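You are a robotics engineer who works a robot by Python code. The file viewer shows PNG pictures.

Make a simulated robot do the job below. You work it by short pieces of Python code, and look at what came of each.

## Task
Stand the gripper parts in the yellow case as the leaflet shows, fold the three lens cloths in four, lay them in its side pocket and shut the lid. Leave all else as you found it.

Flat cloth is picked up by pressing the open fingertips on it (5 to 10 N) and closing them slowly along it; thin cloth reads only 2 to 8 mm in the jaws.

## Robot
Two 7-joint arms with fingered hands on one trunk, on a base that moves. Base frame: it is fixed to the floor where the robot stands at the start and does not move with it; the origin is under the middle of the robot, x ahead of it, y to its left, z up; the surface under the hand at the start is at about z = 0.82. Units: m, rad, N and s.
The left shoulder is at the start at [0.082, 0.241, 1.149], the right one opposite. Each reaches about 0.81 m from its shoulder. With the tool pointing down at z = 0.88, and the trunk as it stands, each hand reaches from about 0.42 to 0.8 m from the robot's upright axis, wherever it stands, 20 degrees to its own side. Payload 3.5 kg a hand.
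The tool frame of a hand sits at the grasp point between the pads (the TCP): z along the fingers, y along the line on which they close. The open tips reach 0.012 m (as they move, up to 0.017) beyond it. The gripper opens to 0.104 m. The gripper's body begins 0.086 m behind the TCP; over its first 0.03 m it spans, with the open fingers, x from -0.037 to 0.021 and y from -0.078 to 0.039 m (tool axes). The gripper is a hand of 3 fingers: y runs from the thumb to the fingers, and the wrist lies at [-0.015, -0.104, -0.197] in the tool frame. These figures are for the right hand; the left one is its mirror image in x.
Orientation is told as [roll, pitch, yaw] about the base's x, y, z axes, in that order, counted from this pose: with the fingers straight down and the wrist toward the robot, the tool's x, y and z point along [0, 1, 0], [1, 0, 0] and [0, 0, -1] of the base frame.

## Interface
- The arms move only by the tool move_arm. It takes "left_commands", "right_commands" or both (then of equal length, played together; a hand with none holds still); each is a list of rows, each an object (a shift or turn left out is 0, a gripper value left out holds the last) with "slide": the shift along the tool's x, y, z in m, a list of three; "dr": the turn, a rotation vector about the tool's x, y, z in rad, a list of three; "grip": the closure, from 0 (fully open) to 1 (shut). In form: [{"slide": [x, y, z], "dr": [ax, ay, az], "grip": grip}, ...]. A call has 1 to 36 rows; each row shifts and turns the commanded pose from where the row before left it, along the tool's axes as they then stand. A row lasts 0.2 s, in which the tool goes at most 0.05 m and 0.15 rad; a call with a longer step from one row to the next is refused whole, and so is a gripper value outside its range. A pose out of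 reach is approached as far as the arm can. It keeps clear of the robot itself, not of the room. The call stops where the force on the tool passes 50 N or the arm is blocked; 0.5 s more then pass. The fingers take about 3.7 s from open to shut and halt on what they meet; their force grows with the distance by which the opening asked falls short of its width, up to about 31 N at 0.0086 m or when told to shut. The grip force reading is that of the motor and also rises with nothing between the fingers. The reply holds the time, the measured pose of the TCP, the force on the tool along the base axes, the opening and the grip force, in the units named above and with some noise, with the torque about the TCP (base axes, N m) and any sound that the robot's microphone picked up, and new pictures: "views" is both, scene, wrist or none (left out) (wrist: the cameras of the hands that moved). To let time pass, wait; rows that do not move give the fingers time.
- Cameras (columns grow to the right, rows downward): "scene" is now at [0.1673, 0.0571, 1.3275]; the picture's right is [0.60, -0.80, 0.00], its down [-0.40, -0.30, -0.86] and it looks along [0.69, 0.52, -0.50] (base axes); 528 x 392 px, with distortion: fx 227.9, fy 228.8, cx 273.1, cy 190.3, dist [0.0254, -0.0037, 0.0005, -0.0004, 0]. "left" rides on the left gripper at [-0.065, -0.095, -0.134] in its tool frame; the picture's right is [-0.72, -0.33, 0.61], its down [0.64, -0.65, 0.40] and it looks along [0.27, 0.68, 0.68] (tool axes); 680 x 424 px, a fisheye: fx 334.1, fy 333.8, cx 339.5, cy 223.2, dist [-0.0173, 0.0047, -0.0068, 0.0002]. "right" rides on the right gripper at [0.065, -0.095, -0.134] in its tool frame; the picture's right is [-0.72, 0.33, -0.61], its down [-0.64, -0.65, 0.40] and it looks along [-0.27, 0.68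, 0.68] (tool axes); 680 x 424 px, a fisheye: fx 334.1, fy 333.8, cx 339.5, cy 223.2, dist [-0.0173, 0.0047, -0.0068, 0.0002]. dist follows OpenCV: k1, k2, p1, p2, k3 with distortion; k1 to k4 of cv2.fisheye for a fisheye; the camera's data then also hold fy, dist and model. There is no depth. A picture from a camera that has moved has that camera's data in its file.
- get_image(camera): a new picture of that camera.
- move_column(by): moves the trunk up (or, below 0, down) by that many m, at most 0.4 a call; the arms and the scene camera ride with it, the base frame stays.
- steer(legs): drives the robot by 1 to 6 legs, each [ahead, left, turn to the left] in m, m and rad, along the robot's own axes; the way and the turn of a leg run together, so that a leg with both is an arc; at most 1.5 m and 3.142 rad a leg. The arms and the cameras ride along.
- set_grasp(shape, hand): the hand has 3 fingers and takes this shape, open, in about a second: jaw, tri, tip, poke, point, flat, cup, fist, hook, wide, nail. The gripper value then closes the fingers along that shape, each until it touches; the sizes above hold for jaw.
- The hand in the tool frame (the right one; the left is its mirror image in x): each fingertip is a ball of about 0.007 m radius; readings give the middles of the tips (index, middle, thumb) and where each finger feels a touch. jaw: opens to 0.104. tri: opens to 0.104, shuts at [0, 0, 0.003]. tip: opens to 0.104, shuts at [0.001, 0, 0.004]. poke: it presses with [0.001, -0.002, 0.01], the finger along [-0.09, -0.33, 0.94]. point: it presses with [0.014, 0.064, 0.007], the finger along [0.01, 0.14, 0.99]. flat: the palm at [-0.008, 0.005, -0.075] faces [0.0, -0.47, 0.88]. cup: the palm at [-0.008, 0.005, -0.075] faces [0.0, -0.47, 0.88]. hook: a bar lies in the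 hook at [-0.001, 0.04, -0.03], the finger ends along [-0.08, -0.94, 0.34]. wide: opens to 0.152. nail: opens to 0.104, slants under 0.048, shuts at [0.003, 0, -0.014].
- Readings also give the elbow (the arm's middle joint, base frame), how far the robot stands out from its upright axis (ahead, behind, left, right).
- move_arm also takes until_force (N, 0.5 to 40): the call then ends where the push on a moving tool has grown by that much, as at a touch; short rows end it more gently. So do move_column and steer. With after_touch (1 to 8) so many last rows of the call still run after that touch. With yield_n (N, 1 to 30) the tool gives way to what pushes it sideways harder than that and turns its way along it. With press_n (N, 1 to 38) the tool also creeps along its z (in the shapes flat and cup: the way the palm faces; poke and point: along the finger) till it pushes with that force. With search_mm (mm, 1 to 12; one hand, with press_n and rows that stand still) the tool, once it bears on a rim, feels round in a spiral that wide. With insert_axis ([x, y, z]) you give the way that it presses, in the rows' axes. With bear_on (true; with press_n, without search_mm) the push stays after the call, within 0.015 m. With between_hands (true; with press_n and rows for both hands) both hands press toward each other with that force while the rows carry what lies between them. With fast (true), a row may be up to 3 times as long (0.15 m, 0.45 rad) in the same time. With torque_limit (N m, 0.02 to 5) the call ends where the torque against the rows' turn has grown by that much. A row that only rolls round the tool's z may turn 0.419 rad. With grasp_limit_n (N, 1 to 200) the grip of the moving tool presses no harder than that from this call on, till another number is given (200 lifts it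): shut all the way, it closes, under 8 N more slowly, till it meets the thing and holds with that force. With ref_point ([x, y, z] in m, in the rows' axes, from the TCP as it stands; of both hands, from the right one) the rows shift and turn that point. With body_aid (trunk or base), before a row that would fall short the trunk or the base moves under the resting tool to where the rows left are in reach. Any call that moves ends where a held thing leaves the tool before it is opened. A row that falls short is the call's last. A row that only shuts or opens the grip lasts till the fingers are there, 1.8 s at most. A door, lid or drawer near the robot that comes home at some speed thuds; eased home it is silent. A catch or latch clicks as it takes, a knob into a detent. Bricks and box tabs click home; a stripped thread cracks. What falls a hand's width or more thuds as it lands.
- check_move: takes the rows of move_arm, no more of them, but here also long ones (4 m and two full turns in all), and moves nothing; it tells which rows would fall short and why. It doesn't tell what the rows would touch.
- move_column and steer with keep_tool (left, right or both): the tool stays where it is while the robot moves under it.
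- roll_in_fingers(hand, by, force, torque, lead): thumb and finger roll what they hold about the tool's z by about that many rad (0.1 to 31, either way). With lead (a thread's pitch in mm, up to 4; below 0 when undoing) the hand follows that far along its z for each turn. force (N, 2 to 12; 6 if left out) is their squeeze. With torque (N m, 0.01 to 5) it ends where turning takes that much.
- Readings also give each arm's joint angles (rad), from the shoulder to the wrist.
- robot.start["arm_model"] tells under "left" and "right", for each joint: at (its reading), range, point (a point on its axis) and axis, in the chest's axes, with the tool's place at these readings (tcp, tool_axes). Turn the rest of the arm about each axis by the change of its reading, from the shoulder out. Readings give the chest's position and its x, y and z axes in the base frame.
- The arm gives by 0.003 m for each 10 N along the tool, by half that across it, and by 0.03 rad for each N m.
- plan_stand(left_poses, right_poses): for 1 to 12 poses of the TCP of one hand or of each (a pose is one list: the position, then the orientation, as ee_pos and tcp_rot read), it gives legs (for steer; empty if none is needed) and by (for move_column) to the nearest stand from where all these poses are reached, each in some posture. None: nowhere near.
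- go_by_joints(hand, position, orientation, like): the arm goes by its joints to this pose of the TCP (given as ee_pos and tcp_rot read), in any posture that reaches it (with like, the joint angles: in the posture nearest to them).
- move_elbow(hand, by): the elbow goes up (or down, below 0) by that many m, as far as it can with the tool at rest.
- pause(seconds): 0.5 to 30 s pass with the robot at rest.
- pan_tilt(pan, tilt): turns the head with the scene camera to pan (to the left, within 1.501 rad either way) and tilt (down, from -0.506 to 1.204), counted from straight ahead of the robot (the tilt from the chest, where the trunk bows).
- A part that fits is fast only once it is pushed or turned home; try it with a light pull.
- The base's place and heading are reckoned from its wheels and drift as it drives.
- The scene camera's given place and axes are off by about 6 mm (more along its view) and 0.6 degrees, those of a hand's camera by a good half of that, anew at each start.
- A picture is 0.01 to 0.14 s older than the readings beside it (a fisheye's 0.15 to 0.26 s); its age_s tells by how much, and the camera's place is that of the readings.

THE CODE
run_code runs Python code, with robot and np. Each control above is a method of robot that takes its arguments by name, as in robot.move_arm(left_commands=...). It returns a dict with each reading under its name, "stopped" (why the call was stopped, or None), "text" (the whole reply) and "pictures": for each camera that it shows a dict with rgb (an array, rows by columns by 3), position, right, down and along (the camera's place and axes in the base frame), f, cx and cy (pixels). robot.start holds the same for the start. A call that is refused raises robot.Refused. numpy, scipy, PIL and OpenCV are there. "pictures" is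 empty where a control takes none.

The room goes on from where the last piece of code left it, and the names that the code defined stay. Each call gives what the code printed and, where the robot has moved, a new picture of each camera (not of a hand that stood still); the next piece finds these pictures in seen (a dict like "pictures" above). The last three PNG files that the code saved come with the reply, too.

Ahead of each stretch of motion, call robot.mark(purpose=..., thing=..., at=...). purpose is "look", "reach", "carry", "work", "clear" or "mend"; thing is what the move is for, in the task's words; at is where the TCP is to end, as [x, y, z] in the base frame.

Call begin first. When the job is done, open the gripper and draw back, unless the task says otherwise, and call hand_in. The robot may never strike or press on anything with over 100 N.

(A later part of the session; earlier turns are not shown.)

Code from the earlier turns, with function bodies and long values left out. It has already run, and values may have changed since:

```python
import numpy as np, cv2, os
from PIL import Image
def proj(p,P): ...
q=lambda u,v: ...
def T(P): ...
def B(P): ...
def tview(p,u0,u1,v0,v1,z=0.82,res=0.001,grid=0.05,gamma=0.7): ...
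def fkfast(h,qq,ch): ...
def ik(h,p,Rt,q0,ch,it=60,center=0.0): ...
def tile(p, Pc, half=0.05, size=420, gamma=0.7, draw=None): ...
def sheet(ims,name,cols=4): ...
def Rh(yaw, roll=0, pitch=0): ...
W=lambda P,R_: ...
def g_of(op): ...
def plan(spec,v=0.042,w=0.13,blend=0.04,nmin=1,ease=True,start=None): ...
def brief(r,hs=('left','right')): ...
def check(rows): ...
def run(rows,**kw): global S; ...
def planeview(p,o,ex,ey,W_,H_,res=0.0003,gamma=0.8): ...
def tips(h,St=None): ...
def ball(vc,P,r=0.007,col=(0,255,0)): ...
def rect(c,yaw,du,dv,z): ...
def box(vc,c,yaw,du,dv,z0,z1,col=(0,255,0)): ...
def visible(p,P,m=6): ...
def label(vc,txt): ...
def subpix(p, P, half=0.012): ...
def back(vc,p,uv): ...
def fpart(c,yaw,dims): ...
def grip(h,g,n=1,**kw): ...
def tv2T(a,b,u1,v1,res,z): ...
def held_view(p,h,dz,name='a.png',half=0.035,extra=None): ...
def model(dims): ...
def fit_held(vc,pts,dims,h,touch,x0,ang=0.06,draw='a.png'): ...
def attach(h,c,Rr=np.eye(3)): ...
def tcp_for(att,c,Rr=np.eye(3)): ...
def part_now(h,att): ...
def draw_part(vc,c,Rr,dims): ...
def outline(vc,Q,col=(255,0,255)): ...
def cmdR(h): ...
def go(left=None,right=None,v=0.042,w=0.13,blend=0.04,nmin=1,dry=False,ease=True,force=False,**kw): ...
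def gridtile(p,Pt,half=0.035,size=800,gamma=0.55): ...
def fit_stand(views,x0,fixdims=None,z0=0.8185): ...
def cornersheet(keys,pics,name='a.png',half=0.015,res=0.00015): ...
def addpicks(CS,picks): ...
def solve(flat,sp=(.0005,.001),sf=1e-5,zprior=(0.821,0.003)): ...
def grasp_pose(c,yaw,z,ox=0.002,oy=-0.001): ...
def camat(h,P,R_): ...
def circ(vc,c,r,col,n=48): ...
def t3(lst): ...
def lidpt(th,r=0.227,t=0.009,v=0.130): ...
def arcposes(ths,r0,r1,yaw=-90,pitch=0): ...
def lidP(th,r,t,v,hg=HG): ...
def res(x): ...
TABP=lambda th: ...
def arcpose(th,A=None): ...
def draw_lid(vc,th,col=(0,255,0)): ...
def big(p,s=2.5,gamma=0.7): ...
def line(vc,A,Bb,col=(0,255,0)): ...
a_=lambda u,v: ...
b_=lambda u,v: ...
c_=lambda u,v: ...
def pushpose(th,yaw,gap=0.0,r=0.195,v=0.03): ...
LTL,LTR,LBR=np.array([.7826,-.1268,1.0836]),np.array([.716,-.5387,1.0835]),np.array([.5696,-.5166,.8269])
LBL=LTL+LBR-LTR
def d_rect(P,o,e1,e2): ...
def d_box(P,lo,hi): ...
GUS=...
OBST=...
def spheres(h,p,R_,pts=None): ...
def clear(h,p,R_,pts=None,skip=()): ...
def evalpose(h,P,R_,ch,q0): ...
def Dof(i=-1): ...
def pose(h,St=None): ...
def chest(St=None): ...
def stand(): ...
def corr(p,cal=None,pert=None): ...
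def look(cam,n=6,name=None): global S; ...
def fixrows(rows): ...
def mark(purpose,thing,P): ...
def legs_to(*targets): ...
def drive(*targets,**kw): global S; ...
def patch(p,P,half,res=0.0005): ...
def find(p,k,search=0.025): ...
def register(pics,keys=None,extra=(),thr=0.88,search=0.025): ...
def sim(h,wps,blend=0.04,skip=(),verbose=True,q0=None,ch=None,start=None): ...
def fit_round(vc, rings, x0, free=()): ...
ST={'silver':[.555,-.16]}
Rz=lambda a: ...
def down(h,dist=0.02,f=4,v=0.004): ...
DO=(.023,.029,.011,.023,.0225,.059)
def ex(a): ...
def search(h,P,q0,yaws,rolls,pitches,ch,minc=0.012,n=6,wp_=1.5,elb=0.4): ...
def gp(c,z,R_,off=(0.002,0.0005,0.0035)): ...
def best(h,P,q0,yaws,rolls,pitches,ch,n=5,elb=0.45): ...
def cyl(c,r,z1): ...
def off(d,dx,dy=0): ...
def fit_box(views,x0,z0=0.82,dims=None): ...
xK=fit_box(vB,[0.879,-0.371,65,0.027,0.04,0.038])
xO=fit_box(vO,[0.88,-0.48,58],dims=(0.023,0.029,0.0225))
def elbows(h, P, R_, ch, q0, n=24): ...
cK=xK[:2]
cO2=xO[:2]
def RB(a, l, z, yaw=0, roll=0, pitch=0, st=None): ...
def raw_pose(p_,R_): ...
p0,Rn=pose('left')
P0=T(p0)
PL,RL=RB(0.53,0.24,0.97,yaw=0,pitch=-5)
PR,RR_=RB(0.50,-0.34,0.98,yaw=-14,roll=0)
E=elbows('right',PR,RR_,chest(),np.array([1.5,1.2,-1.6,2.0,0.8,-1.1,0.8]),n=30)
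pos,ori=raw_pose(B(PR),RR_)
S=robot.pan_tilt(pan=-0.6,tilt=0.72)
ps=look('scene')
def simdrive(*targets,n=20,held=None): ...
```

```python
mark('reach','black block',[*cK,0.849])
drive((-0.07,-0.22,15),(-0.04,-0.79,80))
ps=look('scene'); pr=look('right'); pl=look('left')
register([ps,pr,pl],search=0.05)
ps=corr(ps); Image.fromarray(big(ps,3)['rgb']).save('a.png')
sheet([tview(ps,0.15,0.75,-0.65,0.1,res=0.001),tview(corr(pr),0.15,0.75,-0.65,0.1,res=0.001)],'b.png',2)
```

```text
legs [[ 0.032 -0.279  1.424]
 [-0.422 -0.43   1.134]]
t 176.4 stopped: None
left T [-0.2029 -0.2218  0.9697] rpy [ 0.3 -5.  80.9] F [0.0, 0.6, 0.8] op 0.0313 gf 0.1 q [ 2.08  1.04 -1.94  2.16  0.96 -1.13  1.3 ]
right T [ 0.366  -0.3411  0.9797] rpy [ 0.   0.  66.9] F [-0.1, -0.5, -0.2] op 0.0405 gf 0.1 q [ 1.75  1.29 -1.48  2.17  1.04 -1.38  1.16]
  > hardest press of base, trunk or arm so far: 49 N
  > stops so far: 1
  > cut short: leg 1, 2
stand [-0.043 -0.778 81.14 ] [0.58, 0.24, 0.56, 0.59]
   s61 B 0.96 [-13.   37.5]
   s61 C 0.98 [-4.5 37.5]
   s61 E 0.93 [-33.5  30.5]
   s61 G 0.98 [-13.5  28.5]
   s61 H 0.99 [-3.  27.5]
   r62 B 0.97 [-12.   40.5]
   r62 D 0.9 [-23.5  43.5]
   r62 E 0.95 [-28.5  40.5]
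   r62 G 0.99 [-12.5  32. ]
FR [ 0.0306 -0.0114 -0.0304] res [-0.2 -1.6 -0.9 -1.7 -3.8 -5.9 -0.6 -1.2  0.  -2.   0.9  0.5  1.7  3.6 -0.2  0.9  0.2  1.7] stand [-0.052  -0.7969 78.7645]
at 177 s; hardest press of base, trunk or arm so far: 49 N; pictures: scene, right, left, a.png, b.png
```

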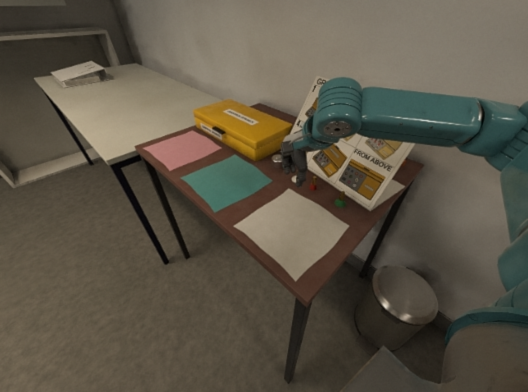

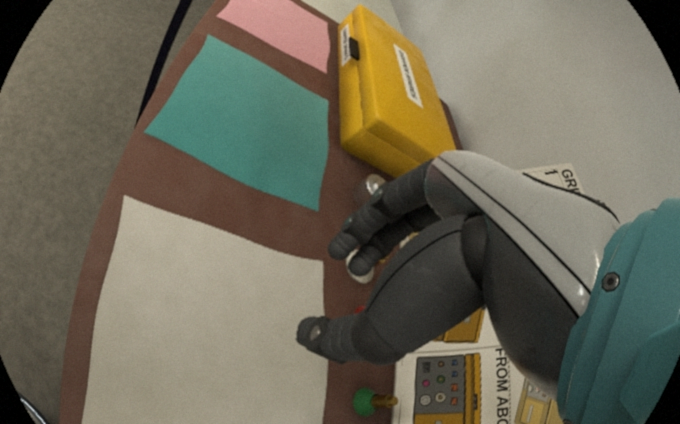

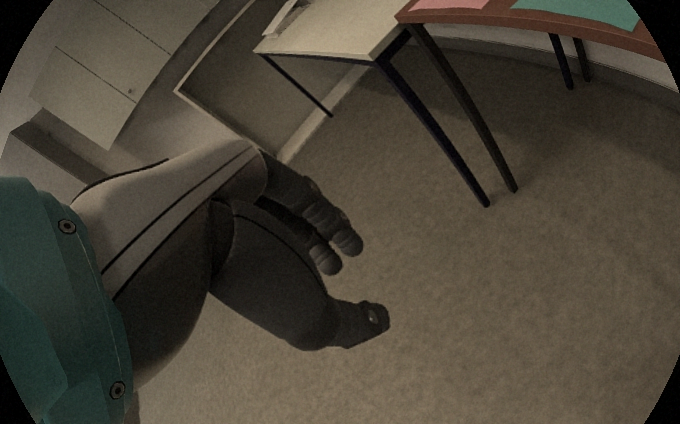

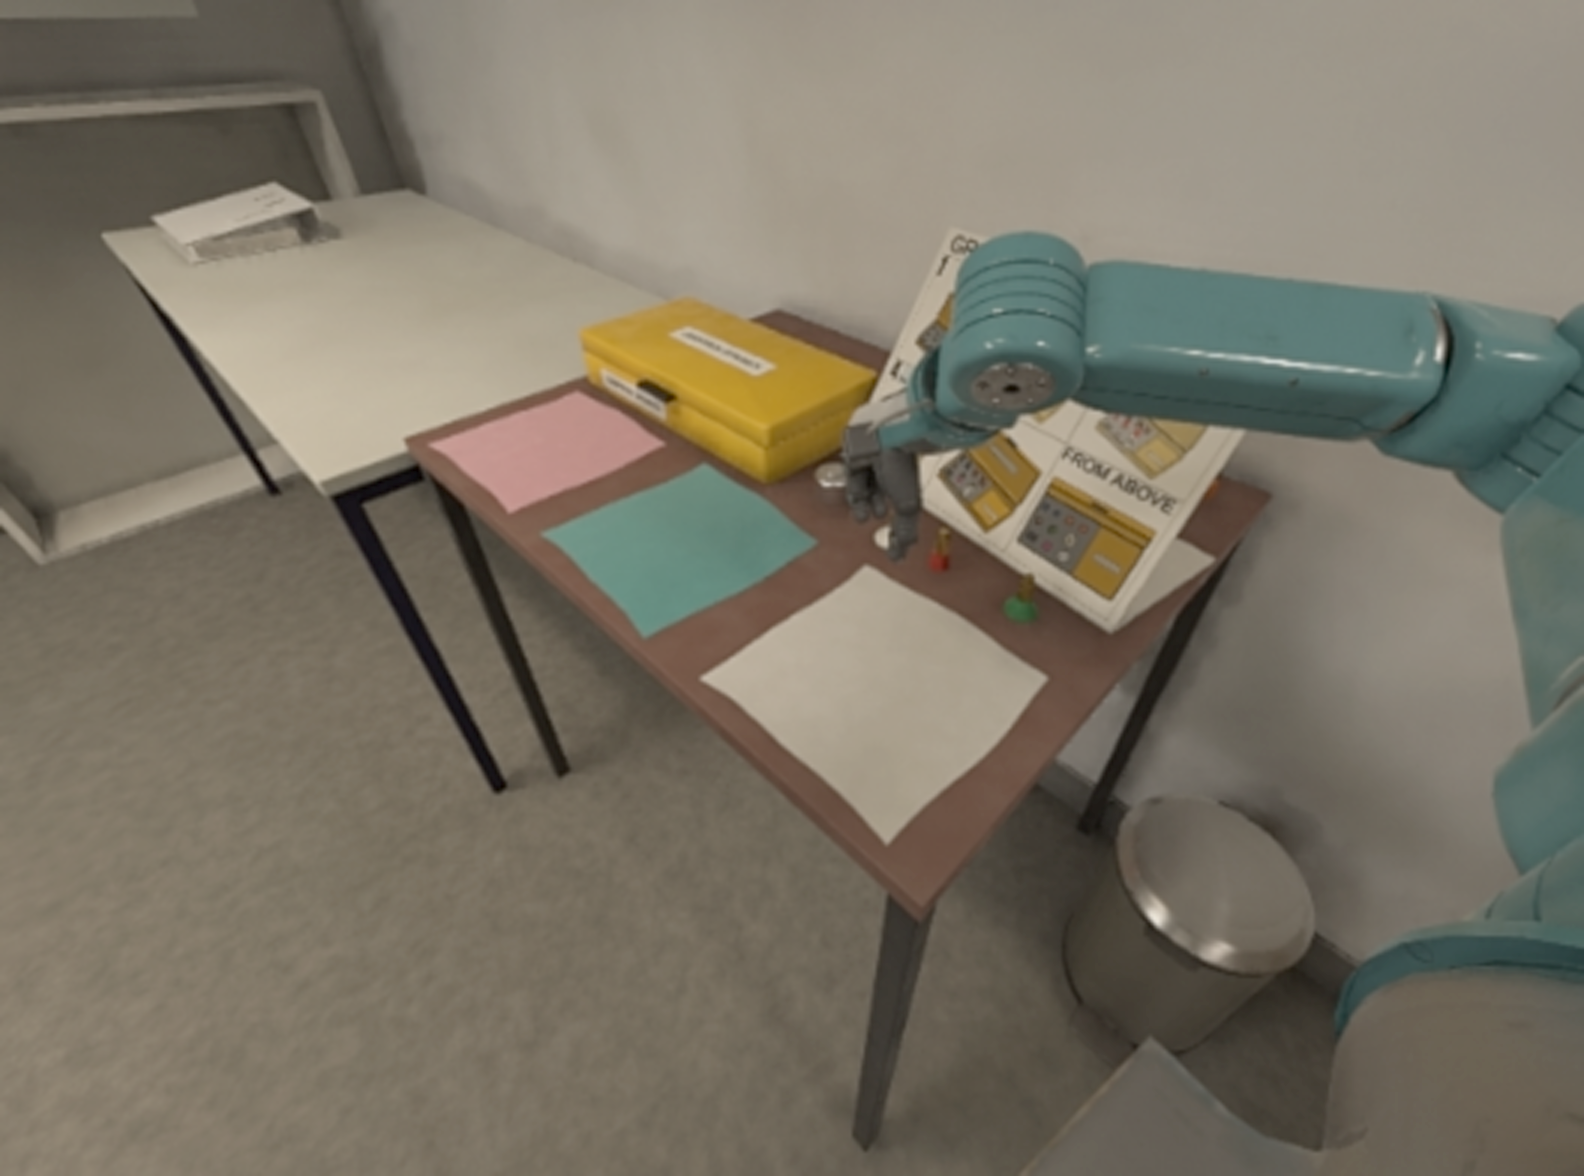

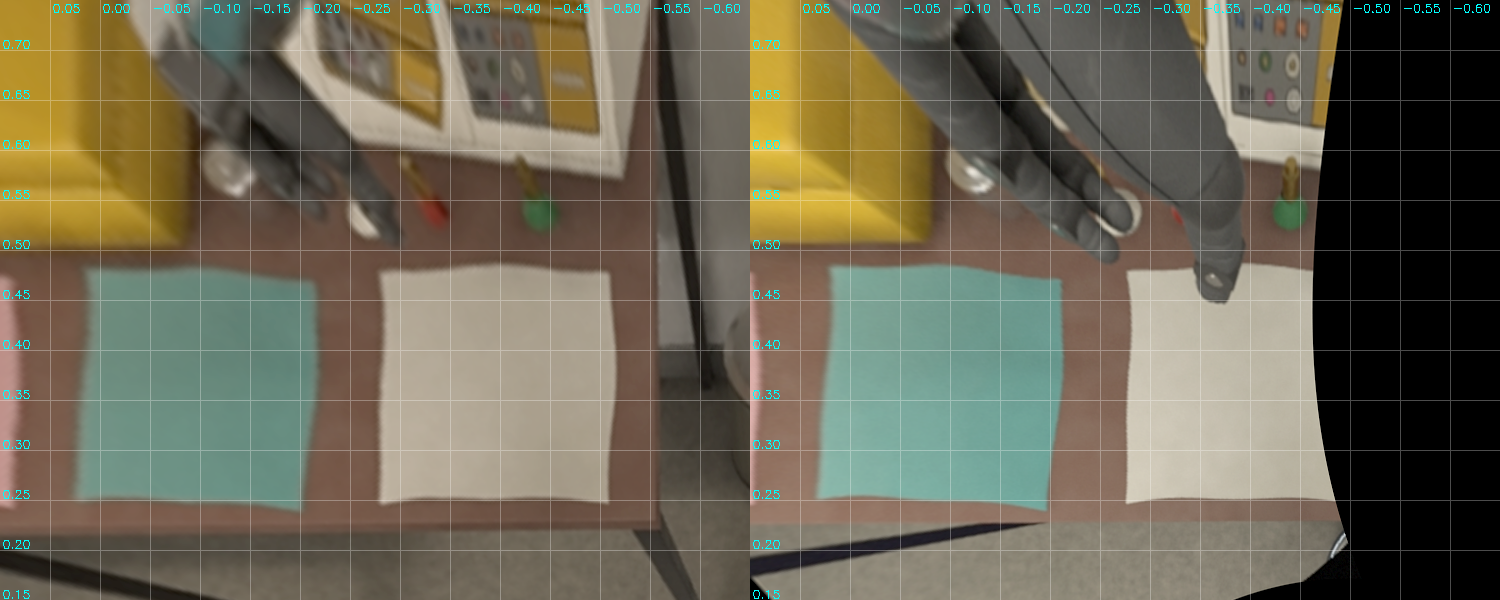

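```python
OBST['table']=lambda P:d_box(P,[.225,-.557,.75],[.942,.365,.82])
RK=Rh(66,6,0)
wr=[W([0.50,-0.60,0.96],Rh(62,3)),W([0.675,-0.635,0.945],Rh(64,6,0))]
sim('right',wr,blend=0.08)
mark('reach','black block',[*cK,0.849])
r=go(right=dict(wps=wr,grip=g_of(0.048)),blend=0.08); print(T(np.array(S['right_elbow'])))
simdrive((0.14,-0.805,81))
```

```text
sim err 0.000 mg 0.13 [ 1.83  2.05 -1.64  1.5   1.83 -0.99 -0.34] {}
check(12 rows): every row is in reach
t 179.8 stopped: None
right T [ 0.6749 -0.634   0.945 ] rpy [ 6.1  0.1 64. ] F [-0.2, -0.4, -0.4] op 0.0468 gf 0.0 q [ 1.84  2.05 -1.64  1.5   1.83 -1.   -0.34]
  > right joints allow a turn about the tool's z of: [2.269, -1.222]
  > hardest press of base, trunk or arm so far: 49 N
  > stops so far: 1
[ 0.4563 -0.8937  1.137 ]
{('right', 'leaflet'): (0.067, 'palm', [-0.04, -0.8, 1.38]), ('right', 'wall'): (0.049, 'palm', [0.14, -0.81, 1.41]), 'tableleg': (0.037, [0.14, -0.81, 1.41]), 'benchleg': (0.069, [0.14, -0.81, 1.41])} min u -0.53
at 180 s; hardest press of base, trunk or arm so far: 49 N; pictures: scene, right
```

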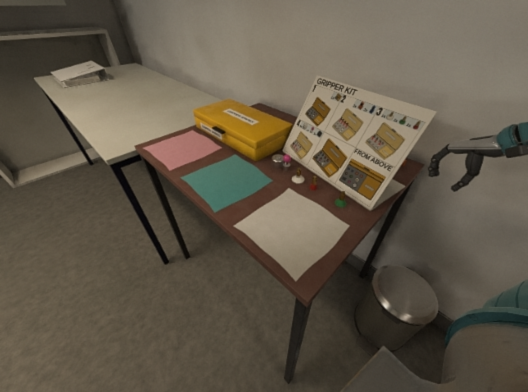

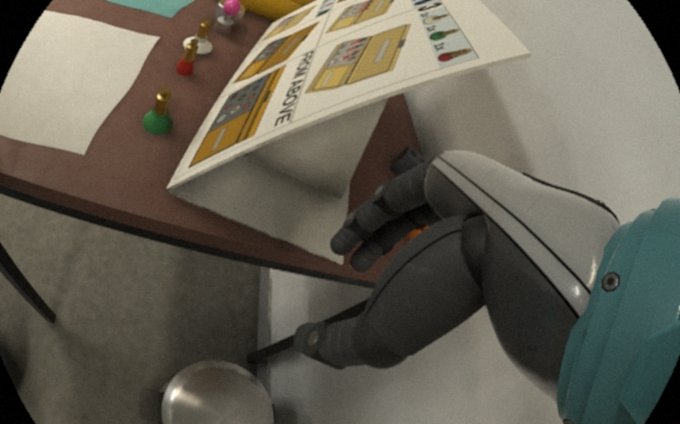

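```python
pr0=look('right'); ps0=look('scene')
drive((0.138,-0.805,81))
ps=look('scene'); pr=look('right')
register([ps,pr],keys=list('ABCFGH'),search=0.03)
ps=corr(ps); pr=corr(pr); brief(S,('right',))
a=big(pr,2.5)
def wire(a):
    outline(a,[B(LBL),B(LBR),B(LTR),B(LTL)],(0,255,0))
    for g in GUS[::7]: ball(a,B(g),0.001,(255,0,0)) if False else None
outline(a,[B(LBL),B(LBR),B(LTR),B(LTL)],(0,255,0))
for q_ in proj(a,B(GUS[GUS[:,1]<-0.35])): cv2.circle(a['rgb'],tuple(int(x) for x in q_),2,(255,0,0),-1)
draw_part(a,np.array([*cK,0.82]),Rz(xK[2]),(xK[3],xK[4],xK[3],xK[4],xK[5],xK[5])); draw_part(a,np.array([*cO2,0.82]),Rz(xO[2]),DO)
Image.fromarray(a['rgb']).save('a.png'); Image.fromarray(big(ps,3)['rgb']).save('b.png')
```

```text
legs [[ 0.026 -0.189  0.039]]
t 182.1 stopped: None
left T [-0.0261 -0.2481  0.9702] rpy [ 0.3 -5.  80.9] F [-0.3, 0.4, 0.9] op 0.0313 gf 0.0 q [ 2.08  1.04 -1.94  2.16  0.96 -1.13  1.3 ]
right T [ 0.8532 -0.6122  0.9443] rpy [ 6.   0.1 66.3] F [0.1, -0.1, 0.0] op 0.0468 gf 0.0 q [ 1.84  2.05 -1.64  1.51  1.83 -1.   -0.34]
  > hardest press of base, trunk or arm so far: 49 N
  > stops so far: 1
stand [ 0.132 -0.809 81.114] [0.58, 0.24, 0.56, 0.74]
   s66 B 0.97 [-3. -2.]
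   s66 C 0.99 [-3. -2.]
   s66 G 0.99 [-3. -2.]
   s66 H 0.99 [-2. -3.]
FR [ 0.0327 -0.0074 -0.0323] res [-0.   0.  -0.3  0.  -0.   0.3  0.4 -0.3] stand [ 0.1343 -0.806  81.001 ]
t 182.6 stopped: None
right T [ 0.8558 -0.6109  0.9446] rpy [ 6.   0.  66.2] F [-0.1, -0.2, -0.4] op 0.0468 gf 0.1 q [ 1.84  2.05 -1.64  1.51  1.83 -1.   -0.34]
  > left_mean force: [0.18, 0.48, 0.31]
  > right_mean force: [0.07, -0.19, -0.19]
  > hardest press of base, trunk or arm so far: 49 N
  > stops so far: 1
at 183 s; hardest press of base, trunk or arm so far: 49 N; pictures: scene, right, left, a.png, b.png
```

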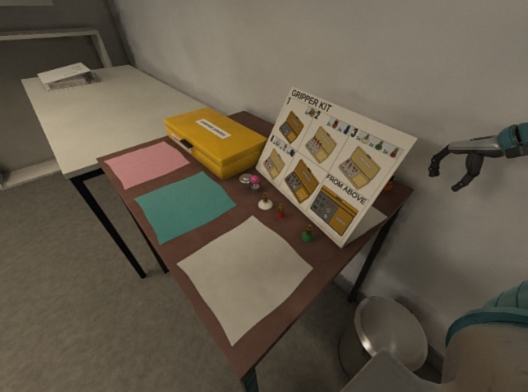

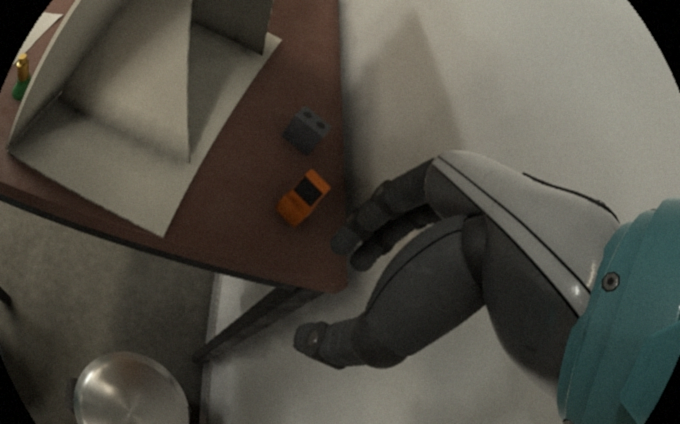

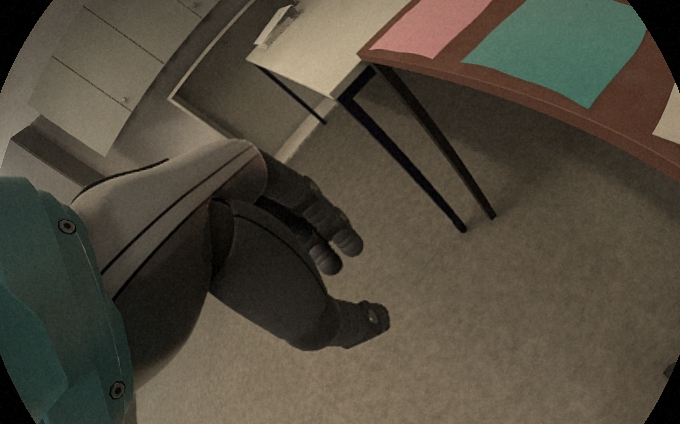

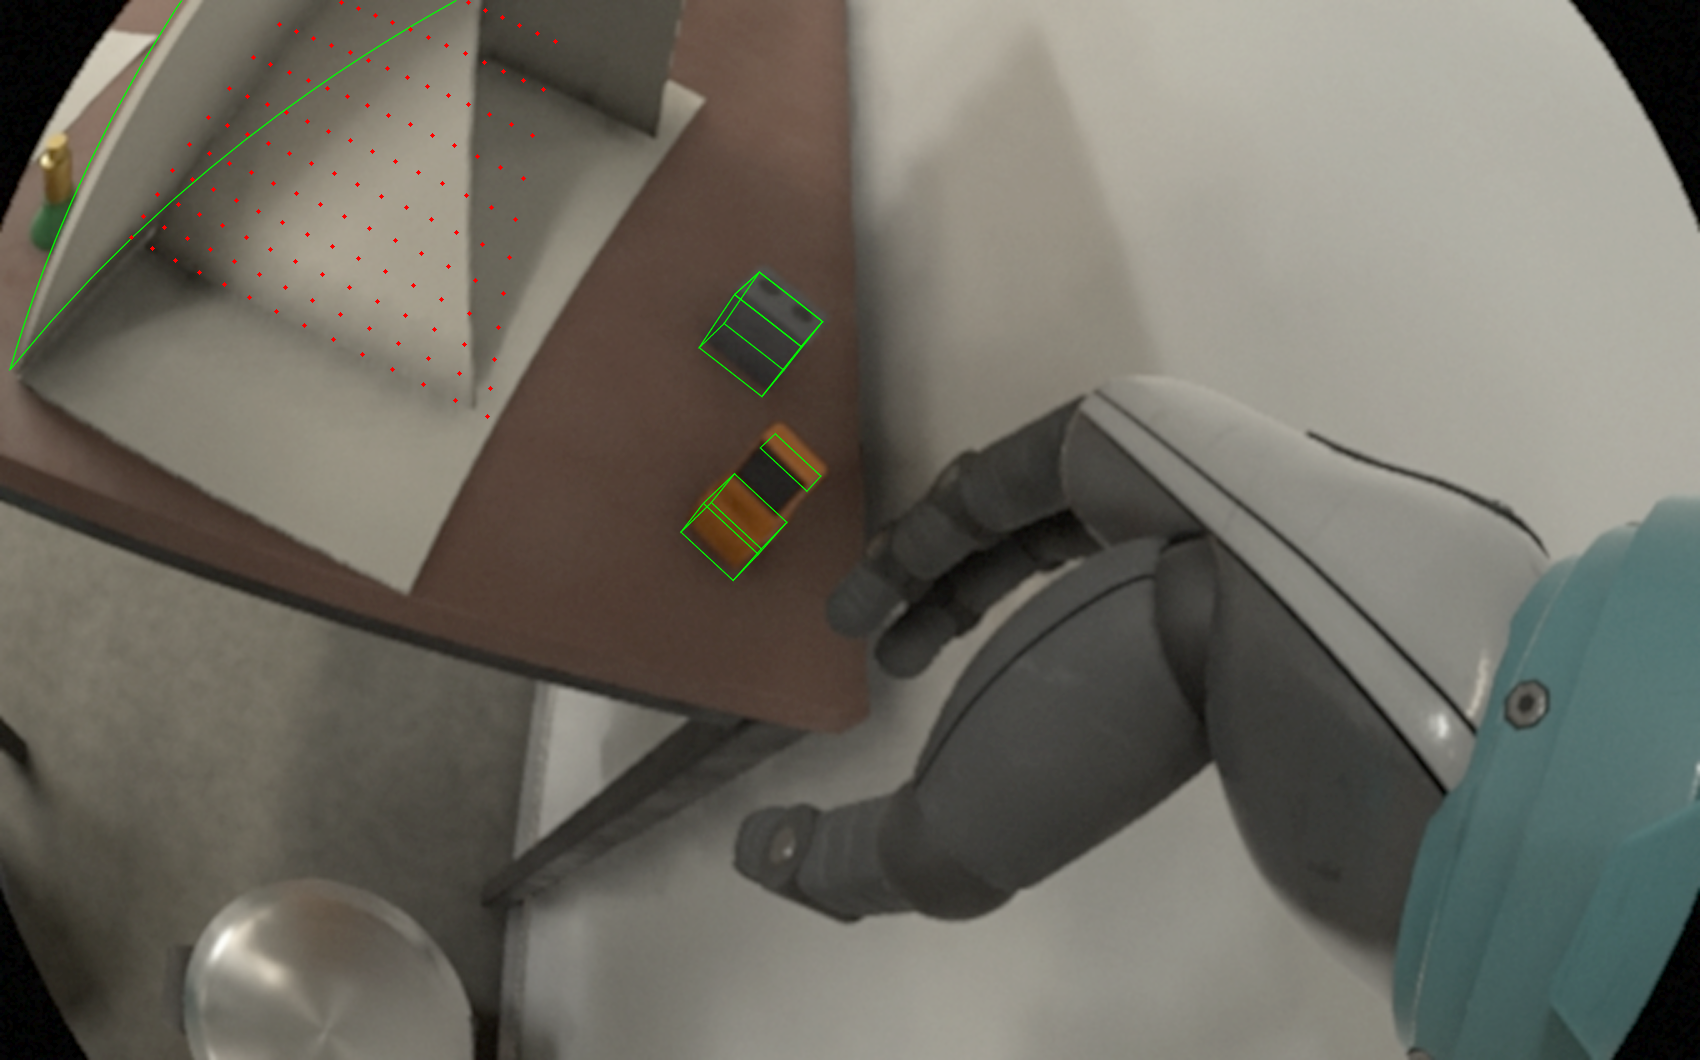

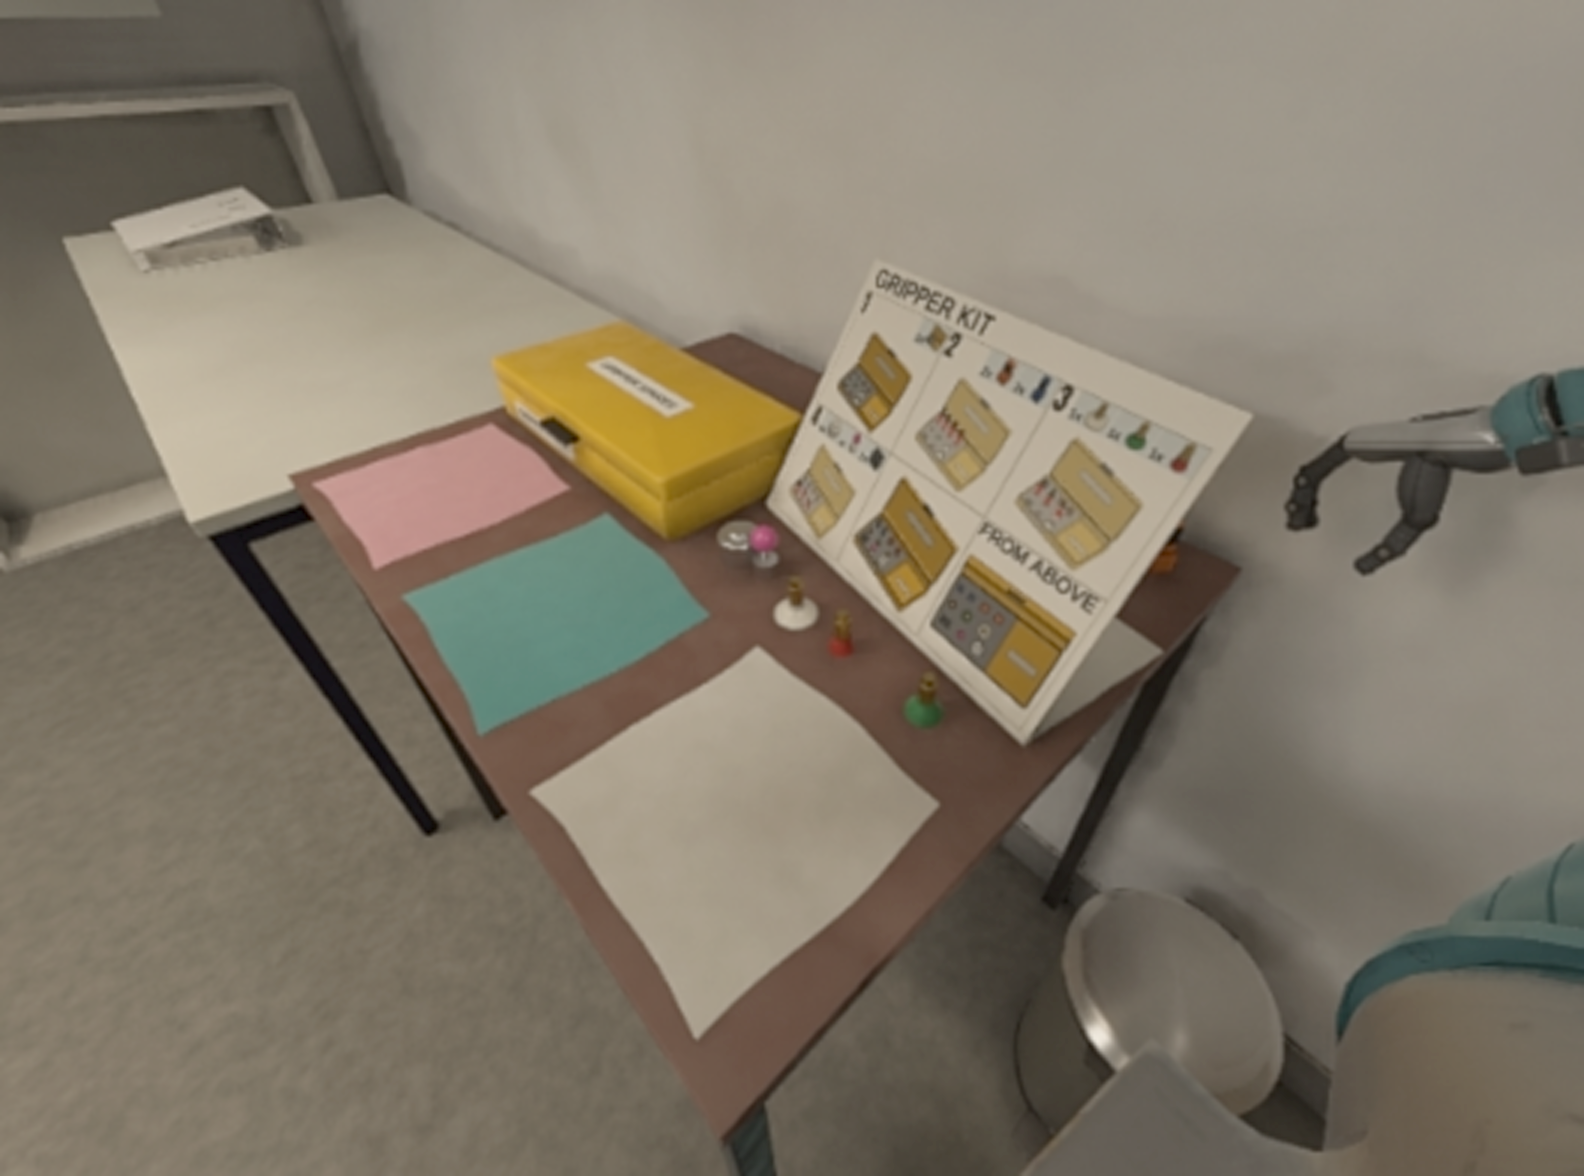

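```python
prA=pr
OBST['orange']=cyl(cO2,0.015,0.88)
RK=Rh(65.7,6,0)
wr=[W([0.872,-0.50,0.915],RK),W([0.876,-0.42,0.905],RK),W([0.880,-0.372,0.886],RK)]
sim('right',wr,blend=0.03)
r=go(right=dict(wps=wr),blend=0.03,v=0.035); print(T(np.array(S['right_elbow'])))
pr=look('right'); prB=pr
tk=[label(tile(p,B([*cK,0.84]),0.04,640,0.55),p['name']) for p in(prA,prB)]+[label(tile(prA,B([*cO2,0.85]),0.045,640,0.55),'o')]
sheet(tk,'a.png',3)
```

```text
sim err 0.000 mg 0.55 [ 1.68  1.23 -1.81  0.73  2.13 -0.77 -0.4 ] {'leaflet': (0.042, 'cam', [0.88, -0.43, 0.91]), 'gusset': (0.025, 'cam', [0.88, -0.39, 0.89]), 'wall': (0.029, 'palm', [0.88, -0.37, 0.89]), 'orange': (0.035, 'thumb', [0.88, -0.43, 0.91])}
check(9 rows): every row is in reach
t 184.9 stopped: None
right T [ 0.8791 -0.3718  0.8854] rpy [ 6.2  0.3 65.6] F [0.1, -0.2, -0.3] op 0.047 gf 0.0 q [ 1.63  1.23 -1.71  0.72  2.07 -0.79 -0.38]
  > right joints allow a turn about the tool's z of: [1.396, -0.175]
  > hardest press of base, trunk or arm so far: 49 N
  > stops so far: 1
[ 0.6698 -0.6363  1.13  ]
at 185 s; hardest press of base, trunk or arm so far: 49 N; pictures: scene, right, a.png
```

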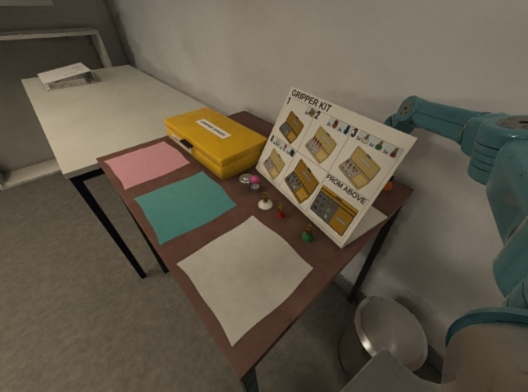

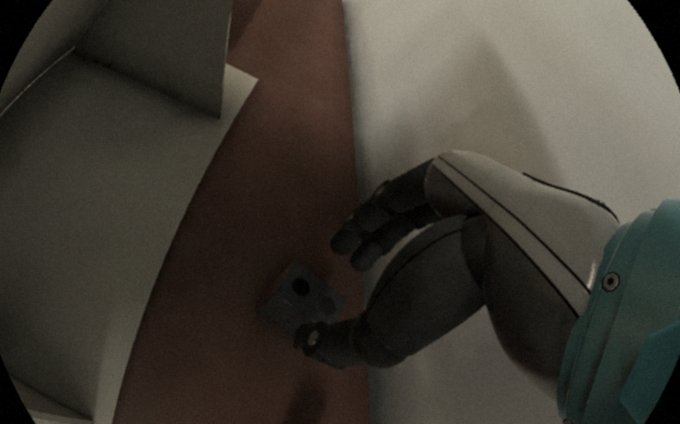

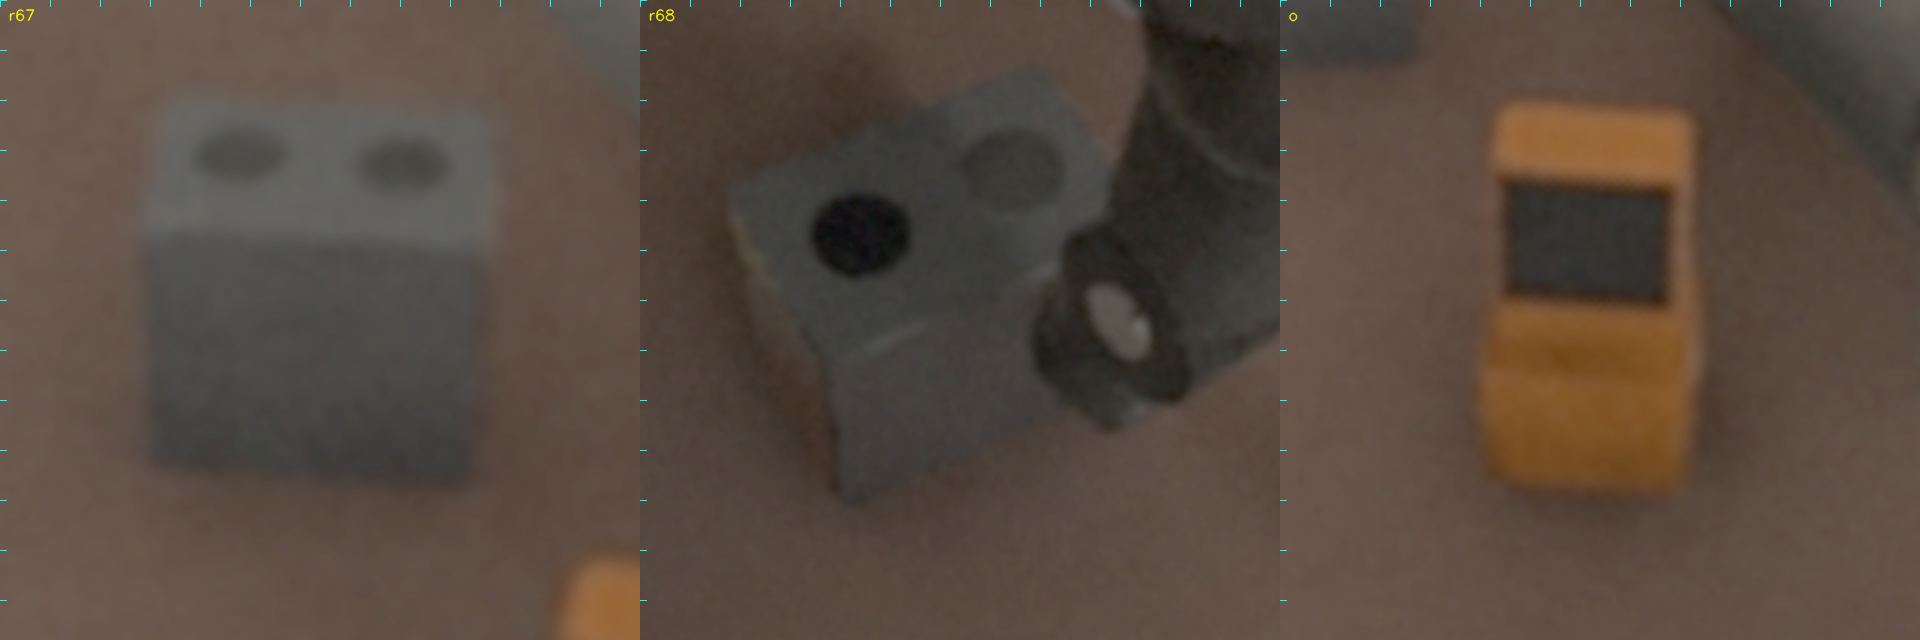

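```python
DK=(0.027,0.0392,0.0384)
v1=(tk[0],dict(m_bl=(165,94),m_br=(497,113),m_fl=(141,226),m_fr=(494,247),b_fl=(150,470),b_fr=(474,492)),4)
v2=(tk[1],off(dict(m_bl=(730,188),m_br=(1032,64),m_fl=(826,368),b_fl=(843,509)),640),4)
x1=fit_box([v1],xK[:3],dims=DK); x2=fit_box([v2],xK[:3],dims=DK); x3=fit_box([v1,v2],xK[:3],dims=DK)
xOr=fit_stand([(tk[2],off(dict(t_bl=(1500,101),t_br=(1692,110),t_fl=(1494,165),t_fr=(1695,174),m_fl=(1479,368),m_fr=(1690,380),b_fl=(1487,484),b_fr=(1683,497)),1280),4)],xO,fixdims=DO)
cK2=x2[:2]; RK=Rh(x2[2],6,0)
G=gp(cK2,0.8455,RK,off=(-0.001,0.0,0.0035)); print(T(G[0])); sim('right',[G])
```

```text
[ 0.8817 -0.3663 65.3823] res 4.2
[ 0.8805 -0.3669 63.3464] res 1.4
[ 0.8812 -0.3666 64.7038] res 5.2
[ 0.8807 -0.4753 56.3187] res 4.7
[ 0.8799 -0.3667  0.8491]
sim err 0.000 mg 0.63 [ 1.52  1.18 -1.71  0.66  2.14 -0.7  -0.39] {'leaflet': (0.029, 'forearm', [0.88, -0.37, 0.85]), 'gusset': (0.023, 'cam', [0.88, -0.37, 0.85]), 'wall': (0.029, 'palm', [0.88, -0.37, 0.87]), 'table': (0.035, 'finger', [0.88, -0.37, 0.85]), 'orange': (0.044, 'thumb', [0.88, -0.37, 0.85])}
at 185 s; hardest press of base, trunk or arm so far: 49 N; pictures: none, as the robot has not moved
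```

```python
cK2=np.array([0.8808,-0.3668]); RK=Rh(64,6,0); G=gp(cK2,0.8455,RK,off=(-0.001,0.0,0.0035))
r=go(right=dict(wps=[(G[0]+[0,0,0.025],RK),G]),v=0.02,blend=0.008)
if r and not r['stopped']:
    grip('right',1.0,grasp_limit_n=10)
    pr=look('right'); held_view(pr,'right',0.005,half=0.045); print(S['right_fingertips'])
```

```text
check(2 rows): every row is in reach
t 186.1 stopped: None
right T [ 0.8804 -0.3667  0.8487] rpy [ 5.8 -0.1 63.9] F [0.4, -0.2, 0.0] op 0.047 gf 0.1 q [ 1.56  1.17 -1.79  0.65  2.21 -0.69 -0.43]
  > right joints allow a turn about the tool's z of: [0.0, 0.0]
  > hardest press of base, trunk or arm so far: 49 N
  > stops so far: 1
t 188.0 stopped: None
right T [ 0.8805 -0.3668  0.8492] rpy [ 5.8 -0.1 63.9] F [0.1, -0.1, 0.1] op 0.0227 gf 9.7 q [ 1.56  1.17 -1.79  0.65  2.2  -0.69 -0.43]
  > left_mean force: [-0.38, -0.06, 0.42]
  > right_mean force: [0.31, -0.22, 0.04]
  > right_touch: [[0.0062, 0.0119, 0.0045], [-0.011, 0.0108, 0.0043], [-0.0007, -0.0163, 0.003]]
  > right joints allow a turn about the tool's z of: [0.0, 0.0]
  > hardest press of base, trunk or arm so far: 49 N
  > stops so far: 1
[[0.0056, 0.0158, 0.0031], [-0.0111, 0.0169, 0.0042], [-0.0001, -0.0222, 0.0031]]
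at 189 s; hardest press of base, trunk or arm so far: 49 N; pictures: scene, right, a.png
```

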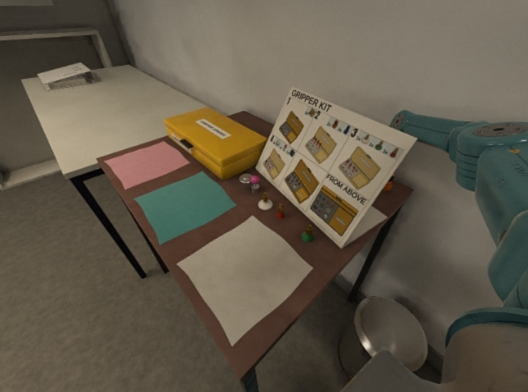

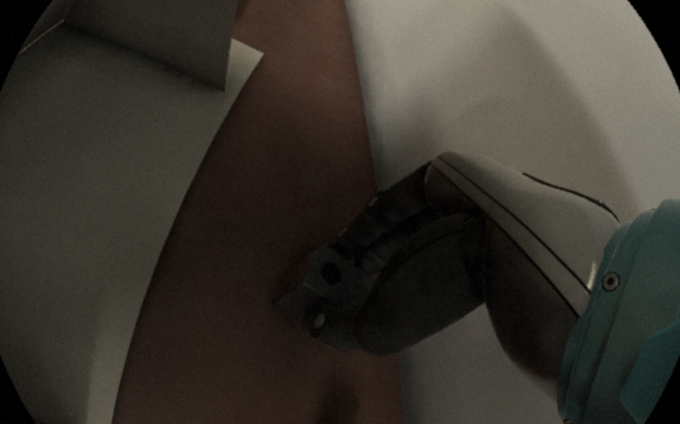

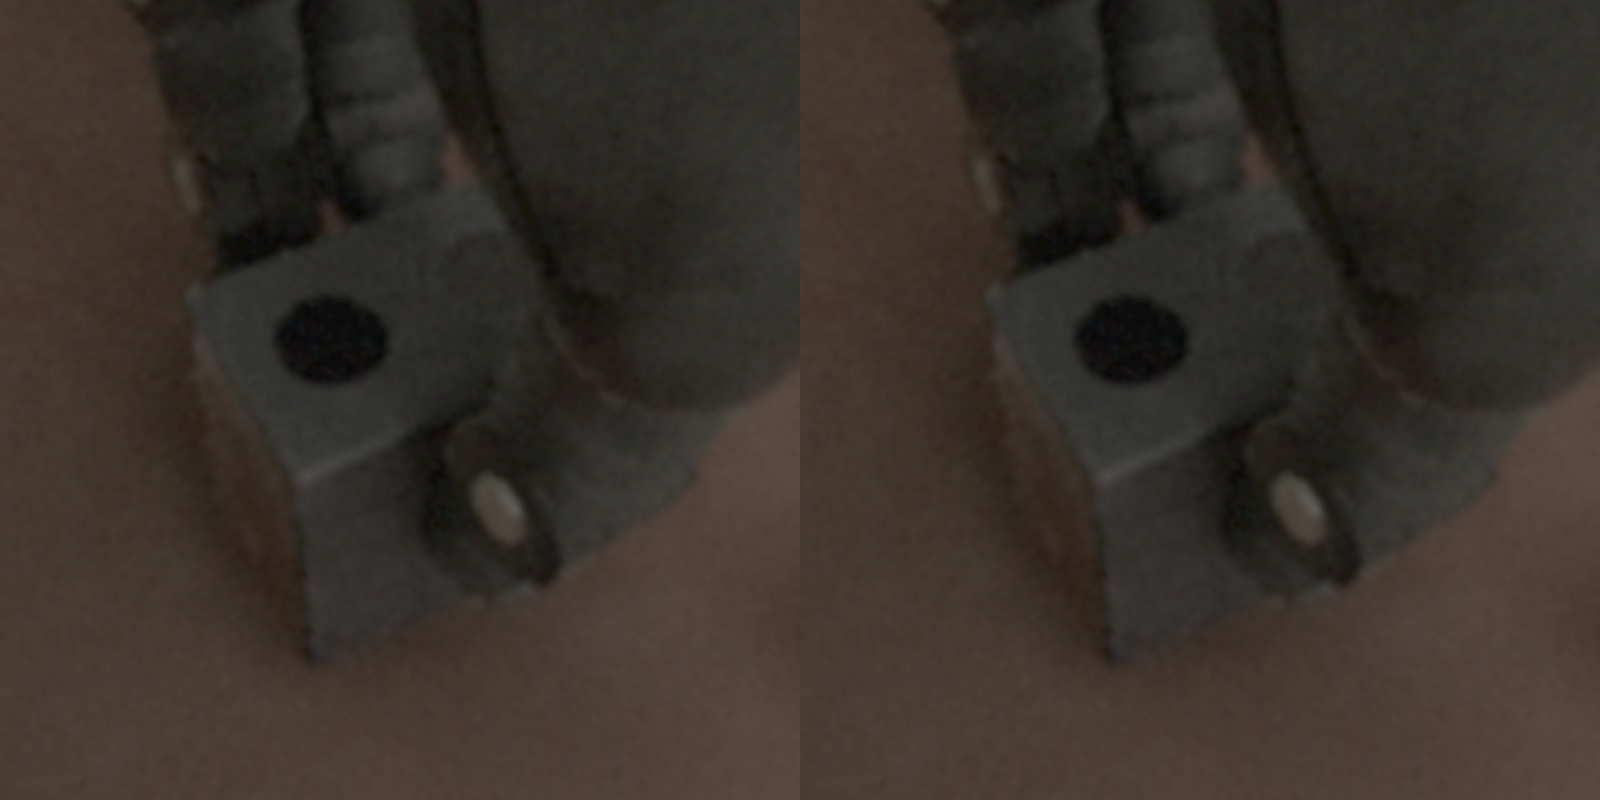

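```python
prC=pr
_sph=spheres; HELD={'left':None,'right':None}
def spheres(h,p,R_,pts=None):
    nm,P,r=_sph(h,p,R_,pts)
    if HELD[h] is not None: nm=nm+['held']; P=np.r_[P,[T(p+R_@HELD[h][0])]]; r=np.r_[r,HELD[h][1]]
    return nm,P,r
def trace(h,wps,blend=0.04,step=6,v=0.01,q0=None,ch=None,start=None):
    qq=np.array(S[h+'_joint angles'] if q0 is None else q0); ch=ch or chest(); rows,poses=plan({h:dict(wps=wps)},v,0.04,blend,ease=False,start=start and {h:start}); n=len(poses[h])
    for i,(p_,R_) in enumerate(poses[h]):
        qq,err,mg,pts=ik(h,p_,R_,qq,ch,it=25,center=0.1)
        if i%step==0 or i==n-1: print(T(p_).round(3),qq.round(2),'e%.3f'%err,'mg%.2f'%mg,'elb',T(pts[3]).round(2),clear(h,p_,R_,pts,skip=('table',)))
    return qq
HELD['right']=(np.array([0,0,0.01]),0.03)
p_,R_=pose('right'); cK3=T(p_+R_@[-0.001,-0.0025,0.0035])[:2]; attK=attach('right',[*cK3,0.82],Rz(64))
ST['black']=np.array([0.435,-0.245]); Gs=tcp_for(attK,[*ST['black'],0.825],Rz(40))
P0=T(p_)
wr=[W([P0[0],P0[1]-0.003,0.885],RK),W([0.875,-0.42,0.95],RK),W([0.86,-0.48,1.06],Rh(62,6,-5)),W([0.81,-0.48,1.15],Rh(58,6,-15)),W([0.67,-0.42,1.15],Rh(52,6,-15)),W([0.50,-0.29,1.02],Rh(44,6,-5)),(Gs[0]+[0,0,0.06],Gs[1]),Gs]
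trace('right',wr,blend=0.05); sim('right',wr,blend=0.05); go(right=dict(wps=wr),blend=0.05,dry=True,v=0.045)
```

```text
[ 0.88  -0.368  0.859] [ 1.59  1.19 -1.8   0.68  2.17 -0.71 -0.4 ] e0.000 mg0.65 elb [ 0.67 -0.67  1.12] (0.024, 'cam', 'gusset')
[ 0.878 -0.391  0.912] [ 1.81  1.34 -1.85  0.91  1.96 -0.79 -0.24] e0.000 mg0.72 elb [ 0.68 -0.71  1.15] (0.025, 'cam', 'gusset')
[ 0.873 -0.425  0.961] [ 1.97  1.5  -1.8   1.11  1.76 -0.93 -0.12] e0.000 mg0.76 elb [ 0.69 -0.76  1.15] (0.034, 'cam', 'leaflet')
[ 0.867 -0.454  1.012] [ 2.09  1.63 -1.7   1.27  1.62 -1.08 -0.03] e0.000 mg0.87 elb [ 0.69 -0.79  1.15] (0.044, 'palm', 'wall')
[ 0.854 -0.476  1.066] [ 2.17  1.71 -1.58  1.42  1.52 -1.21  0.05] e0.000 mg0.79 elb [ 0.68 -0.82  1.14] (0.06, 'palm', 'wall')
[ 0.827 -0.48   1.118] [ 2.22  1.75 -1.47  1.6   1.42 -1.29  0.21] e0.000 mg0.71 elb [ 0.68 -0.83  1.14] (0.073, 'held', 'leaflet')
[ 0.78  -0.467  1.149] [ 2.25  1.75 -1.42  1.8   1.33 -1.35  0.44] e0.000 mg0.65 elb [ 0.68 -0.83  1.14] (0.046, 'held', 'leaflet')
[ 0.725 -0.444  1.15 ] [ 2.23  1.69 -1.43  1.98  1.24 -1.42  0.71] e0.000 mg0.53 elb [ 0.68 -0.82  1.15] (0.027, 'held', 'leaflet')
[ 0.672 -0.418  1.143] [ 2.21  1.58 -1.45  2.1   1.17 -1.5   0.96] e0.000 mg0.41 elb [ 0.69 -0.79  1.16] (0.05, 'held', 'leaflet')
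[ 0.628 -0.388  1.118] [ 2.16  1.45 -1.5   2.15  1.1  -1.54  1.19] e0.000 mg0.36 elb [ 0.69 -0.75  1.18] (0.078, 'held', 'leaflet')
[ 0.587 -0.357  1.087] [ 2.09  1.3  -1.55  2.15  1.04 -1.57  1.38] e0.000 mg0.37 elb [ 0.68 -0.7   1.19] (0.102, 'held', 'leaflet')
[ 0.547 -0.326  1.056] [ 2.02  1.13 -1.6   2.09  1.   -1.59  1.55] e0.000 mg0.42 elb [ 0.67 -0.65  1.19] (0.107, 'elbow', 'leaflet')
[ 0.508 -0.296  1.022] [ 1.95  0.96 -1.63  2.    0.98 -1.6   1.68] e0.000 mg0.41 elb [ 0.64 -0.6   1.19] (0.086, 'elbow', 'leaflet')
[ 0.475 -0.272  0.979] [ 1.87  0.82 -1.66  1.89  0.94 -1.58  1.79] e0.000 mg0.43 elb [ 0.62 -0.57  1.17] (0.079, 'elbow', 'leaflet')
[ 0.447 -0.251  0.931] [ 1.78  0.69 -1.69  1.77  0.91 -1.54  1.87] e0.000 mg0.47 elb [ 0.59 -0.54  1.15] (0.071, 'held', 'white')
[ 0.437 -0.243  0.874] [ 1.67  0.62 -1.74  1.68  0.83 -1.46  1.93] e0.000 mg0.54 elb [ 0.58 -0.53  1.13] (0.068, 'held', 'white')
[ 0.437 -0.243  0.854] [ 1.64  0.61 -1.75  1.66  0.8  -1.43  1.95] e0.000 mg0.57 elb [ 0.57 -0.52  1.12] (0.068, 'held', 'white')
sim err 0.000 mg 0.36 [ 1.65  0.61 -1.77  1.66  0.81 -1.43  1.95] {'leaflet': (0.027, 'held', [0.73, -0.44, 1.15]), 'gusset': (0.025, 'cam', [0.88, -0.37, 0.86]), 'wall': (0.029, 'palm', [0.88, -0.37, 0.88]), 'table': (-0.006, 'held', [0.44, -0.24, 0.85])}
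check(22 rows): every row is in reach
at 189 s; hardest press of base, trunk or arm so far: 49 N; pictures: scene
```

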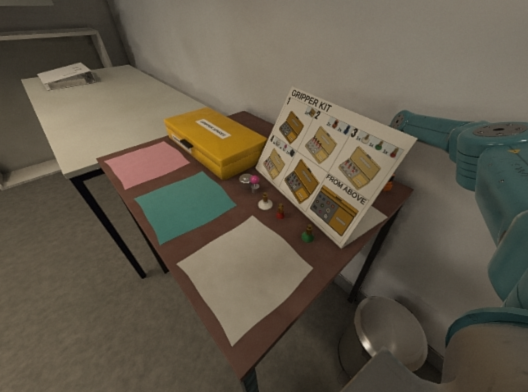

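```python
wr=[W([P0[0],P0[1]-0.003,0.885],RK),W([0.875,-0.42,0.95],RK),W([0.86,-0.48,1.06],Rh(62,6,-5)),W([0.81,-0.48,1.16],Rh(58,6,-15)),W([0.67,-0.42,1.16],Rh(52,6,-15)),W([0.50,-0.29,1.02],Rh(44,6,-5)),(Gs[0]+[0,0,0.06],Gs[1]),Gs]
mark('carry','black block',T(Gs[0])-[0,0,.005])
r=go(right=dict(wps=wr),blend=0.05,v=0.045); print(T(np.array(S['right_elbow'])))
pr=look('right'); held_view(pr,'right',0.005,half=0.06)
```

```text
check(22 rows): every row is in reach
t 193.3 stopped: None
right T [ 0.4363 -0.2422  0.8544] rpy [ 5.9 -0.4 40.1] F [0.1, -0.6, 0.4] op 0.0212 gf 10.1 q [ 1.62  0.61 -1.74  1.66  0.78 -1.44  1.94]
  > right_touch: [[0.0057, 0.012, 0.0038], [-0.0111, 0.0123, 0.0042], [-0.0003, -0.016, 0.0033]]
  > right joints allow a turn about the tool's z of: [1.571, -1.222]
  > hardest press of base, trunk or arm so far: 49 N
  > stops so far: 1
[ 0.5628 -0.4882  1.114 ]
at 194 s; hardest press of base, trunk or arm so far: 49 N; pictures: scene, right, a.png
```

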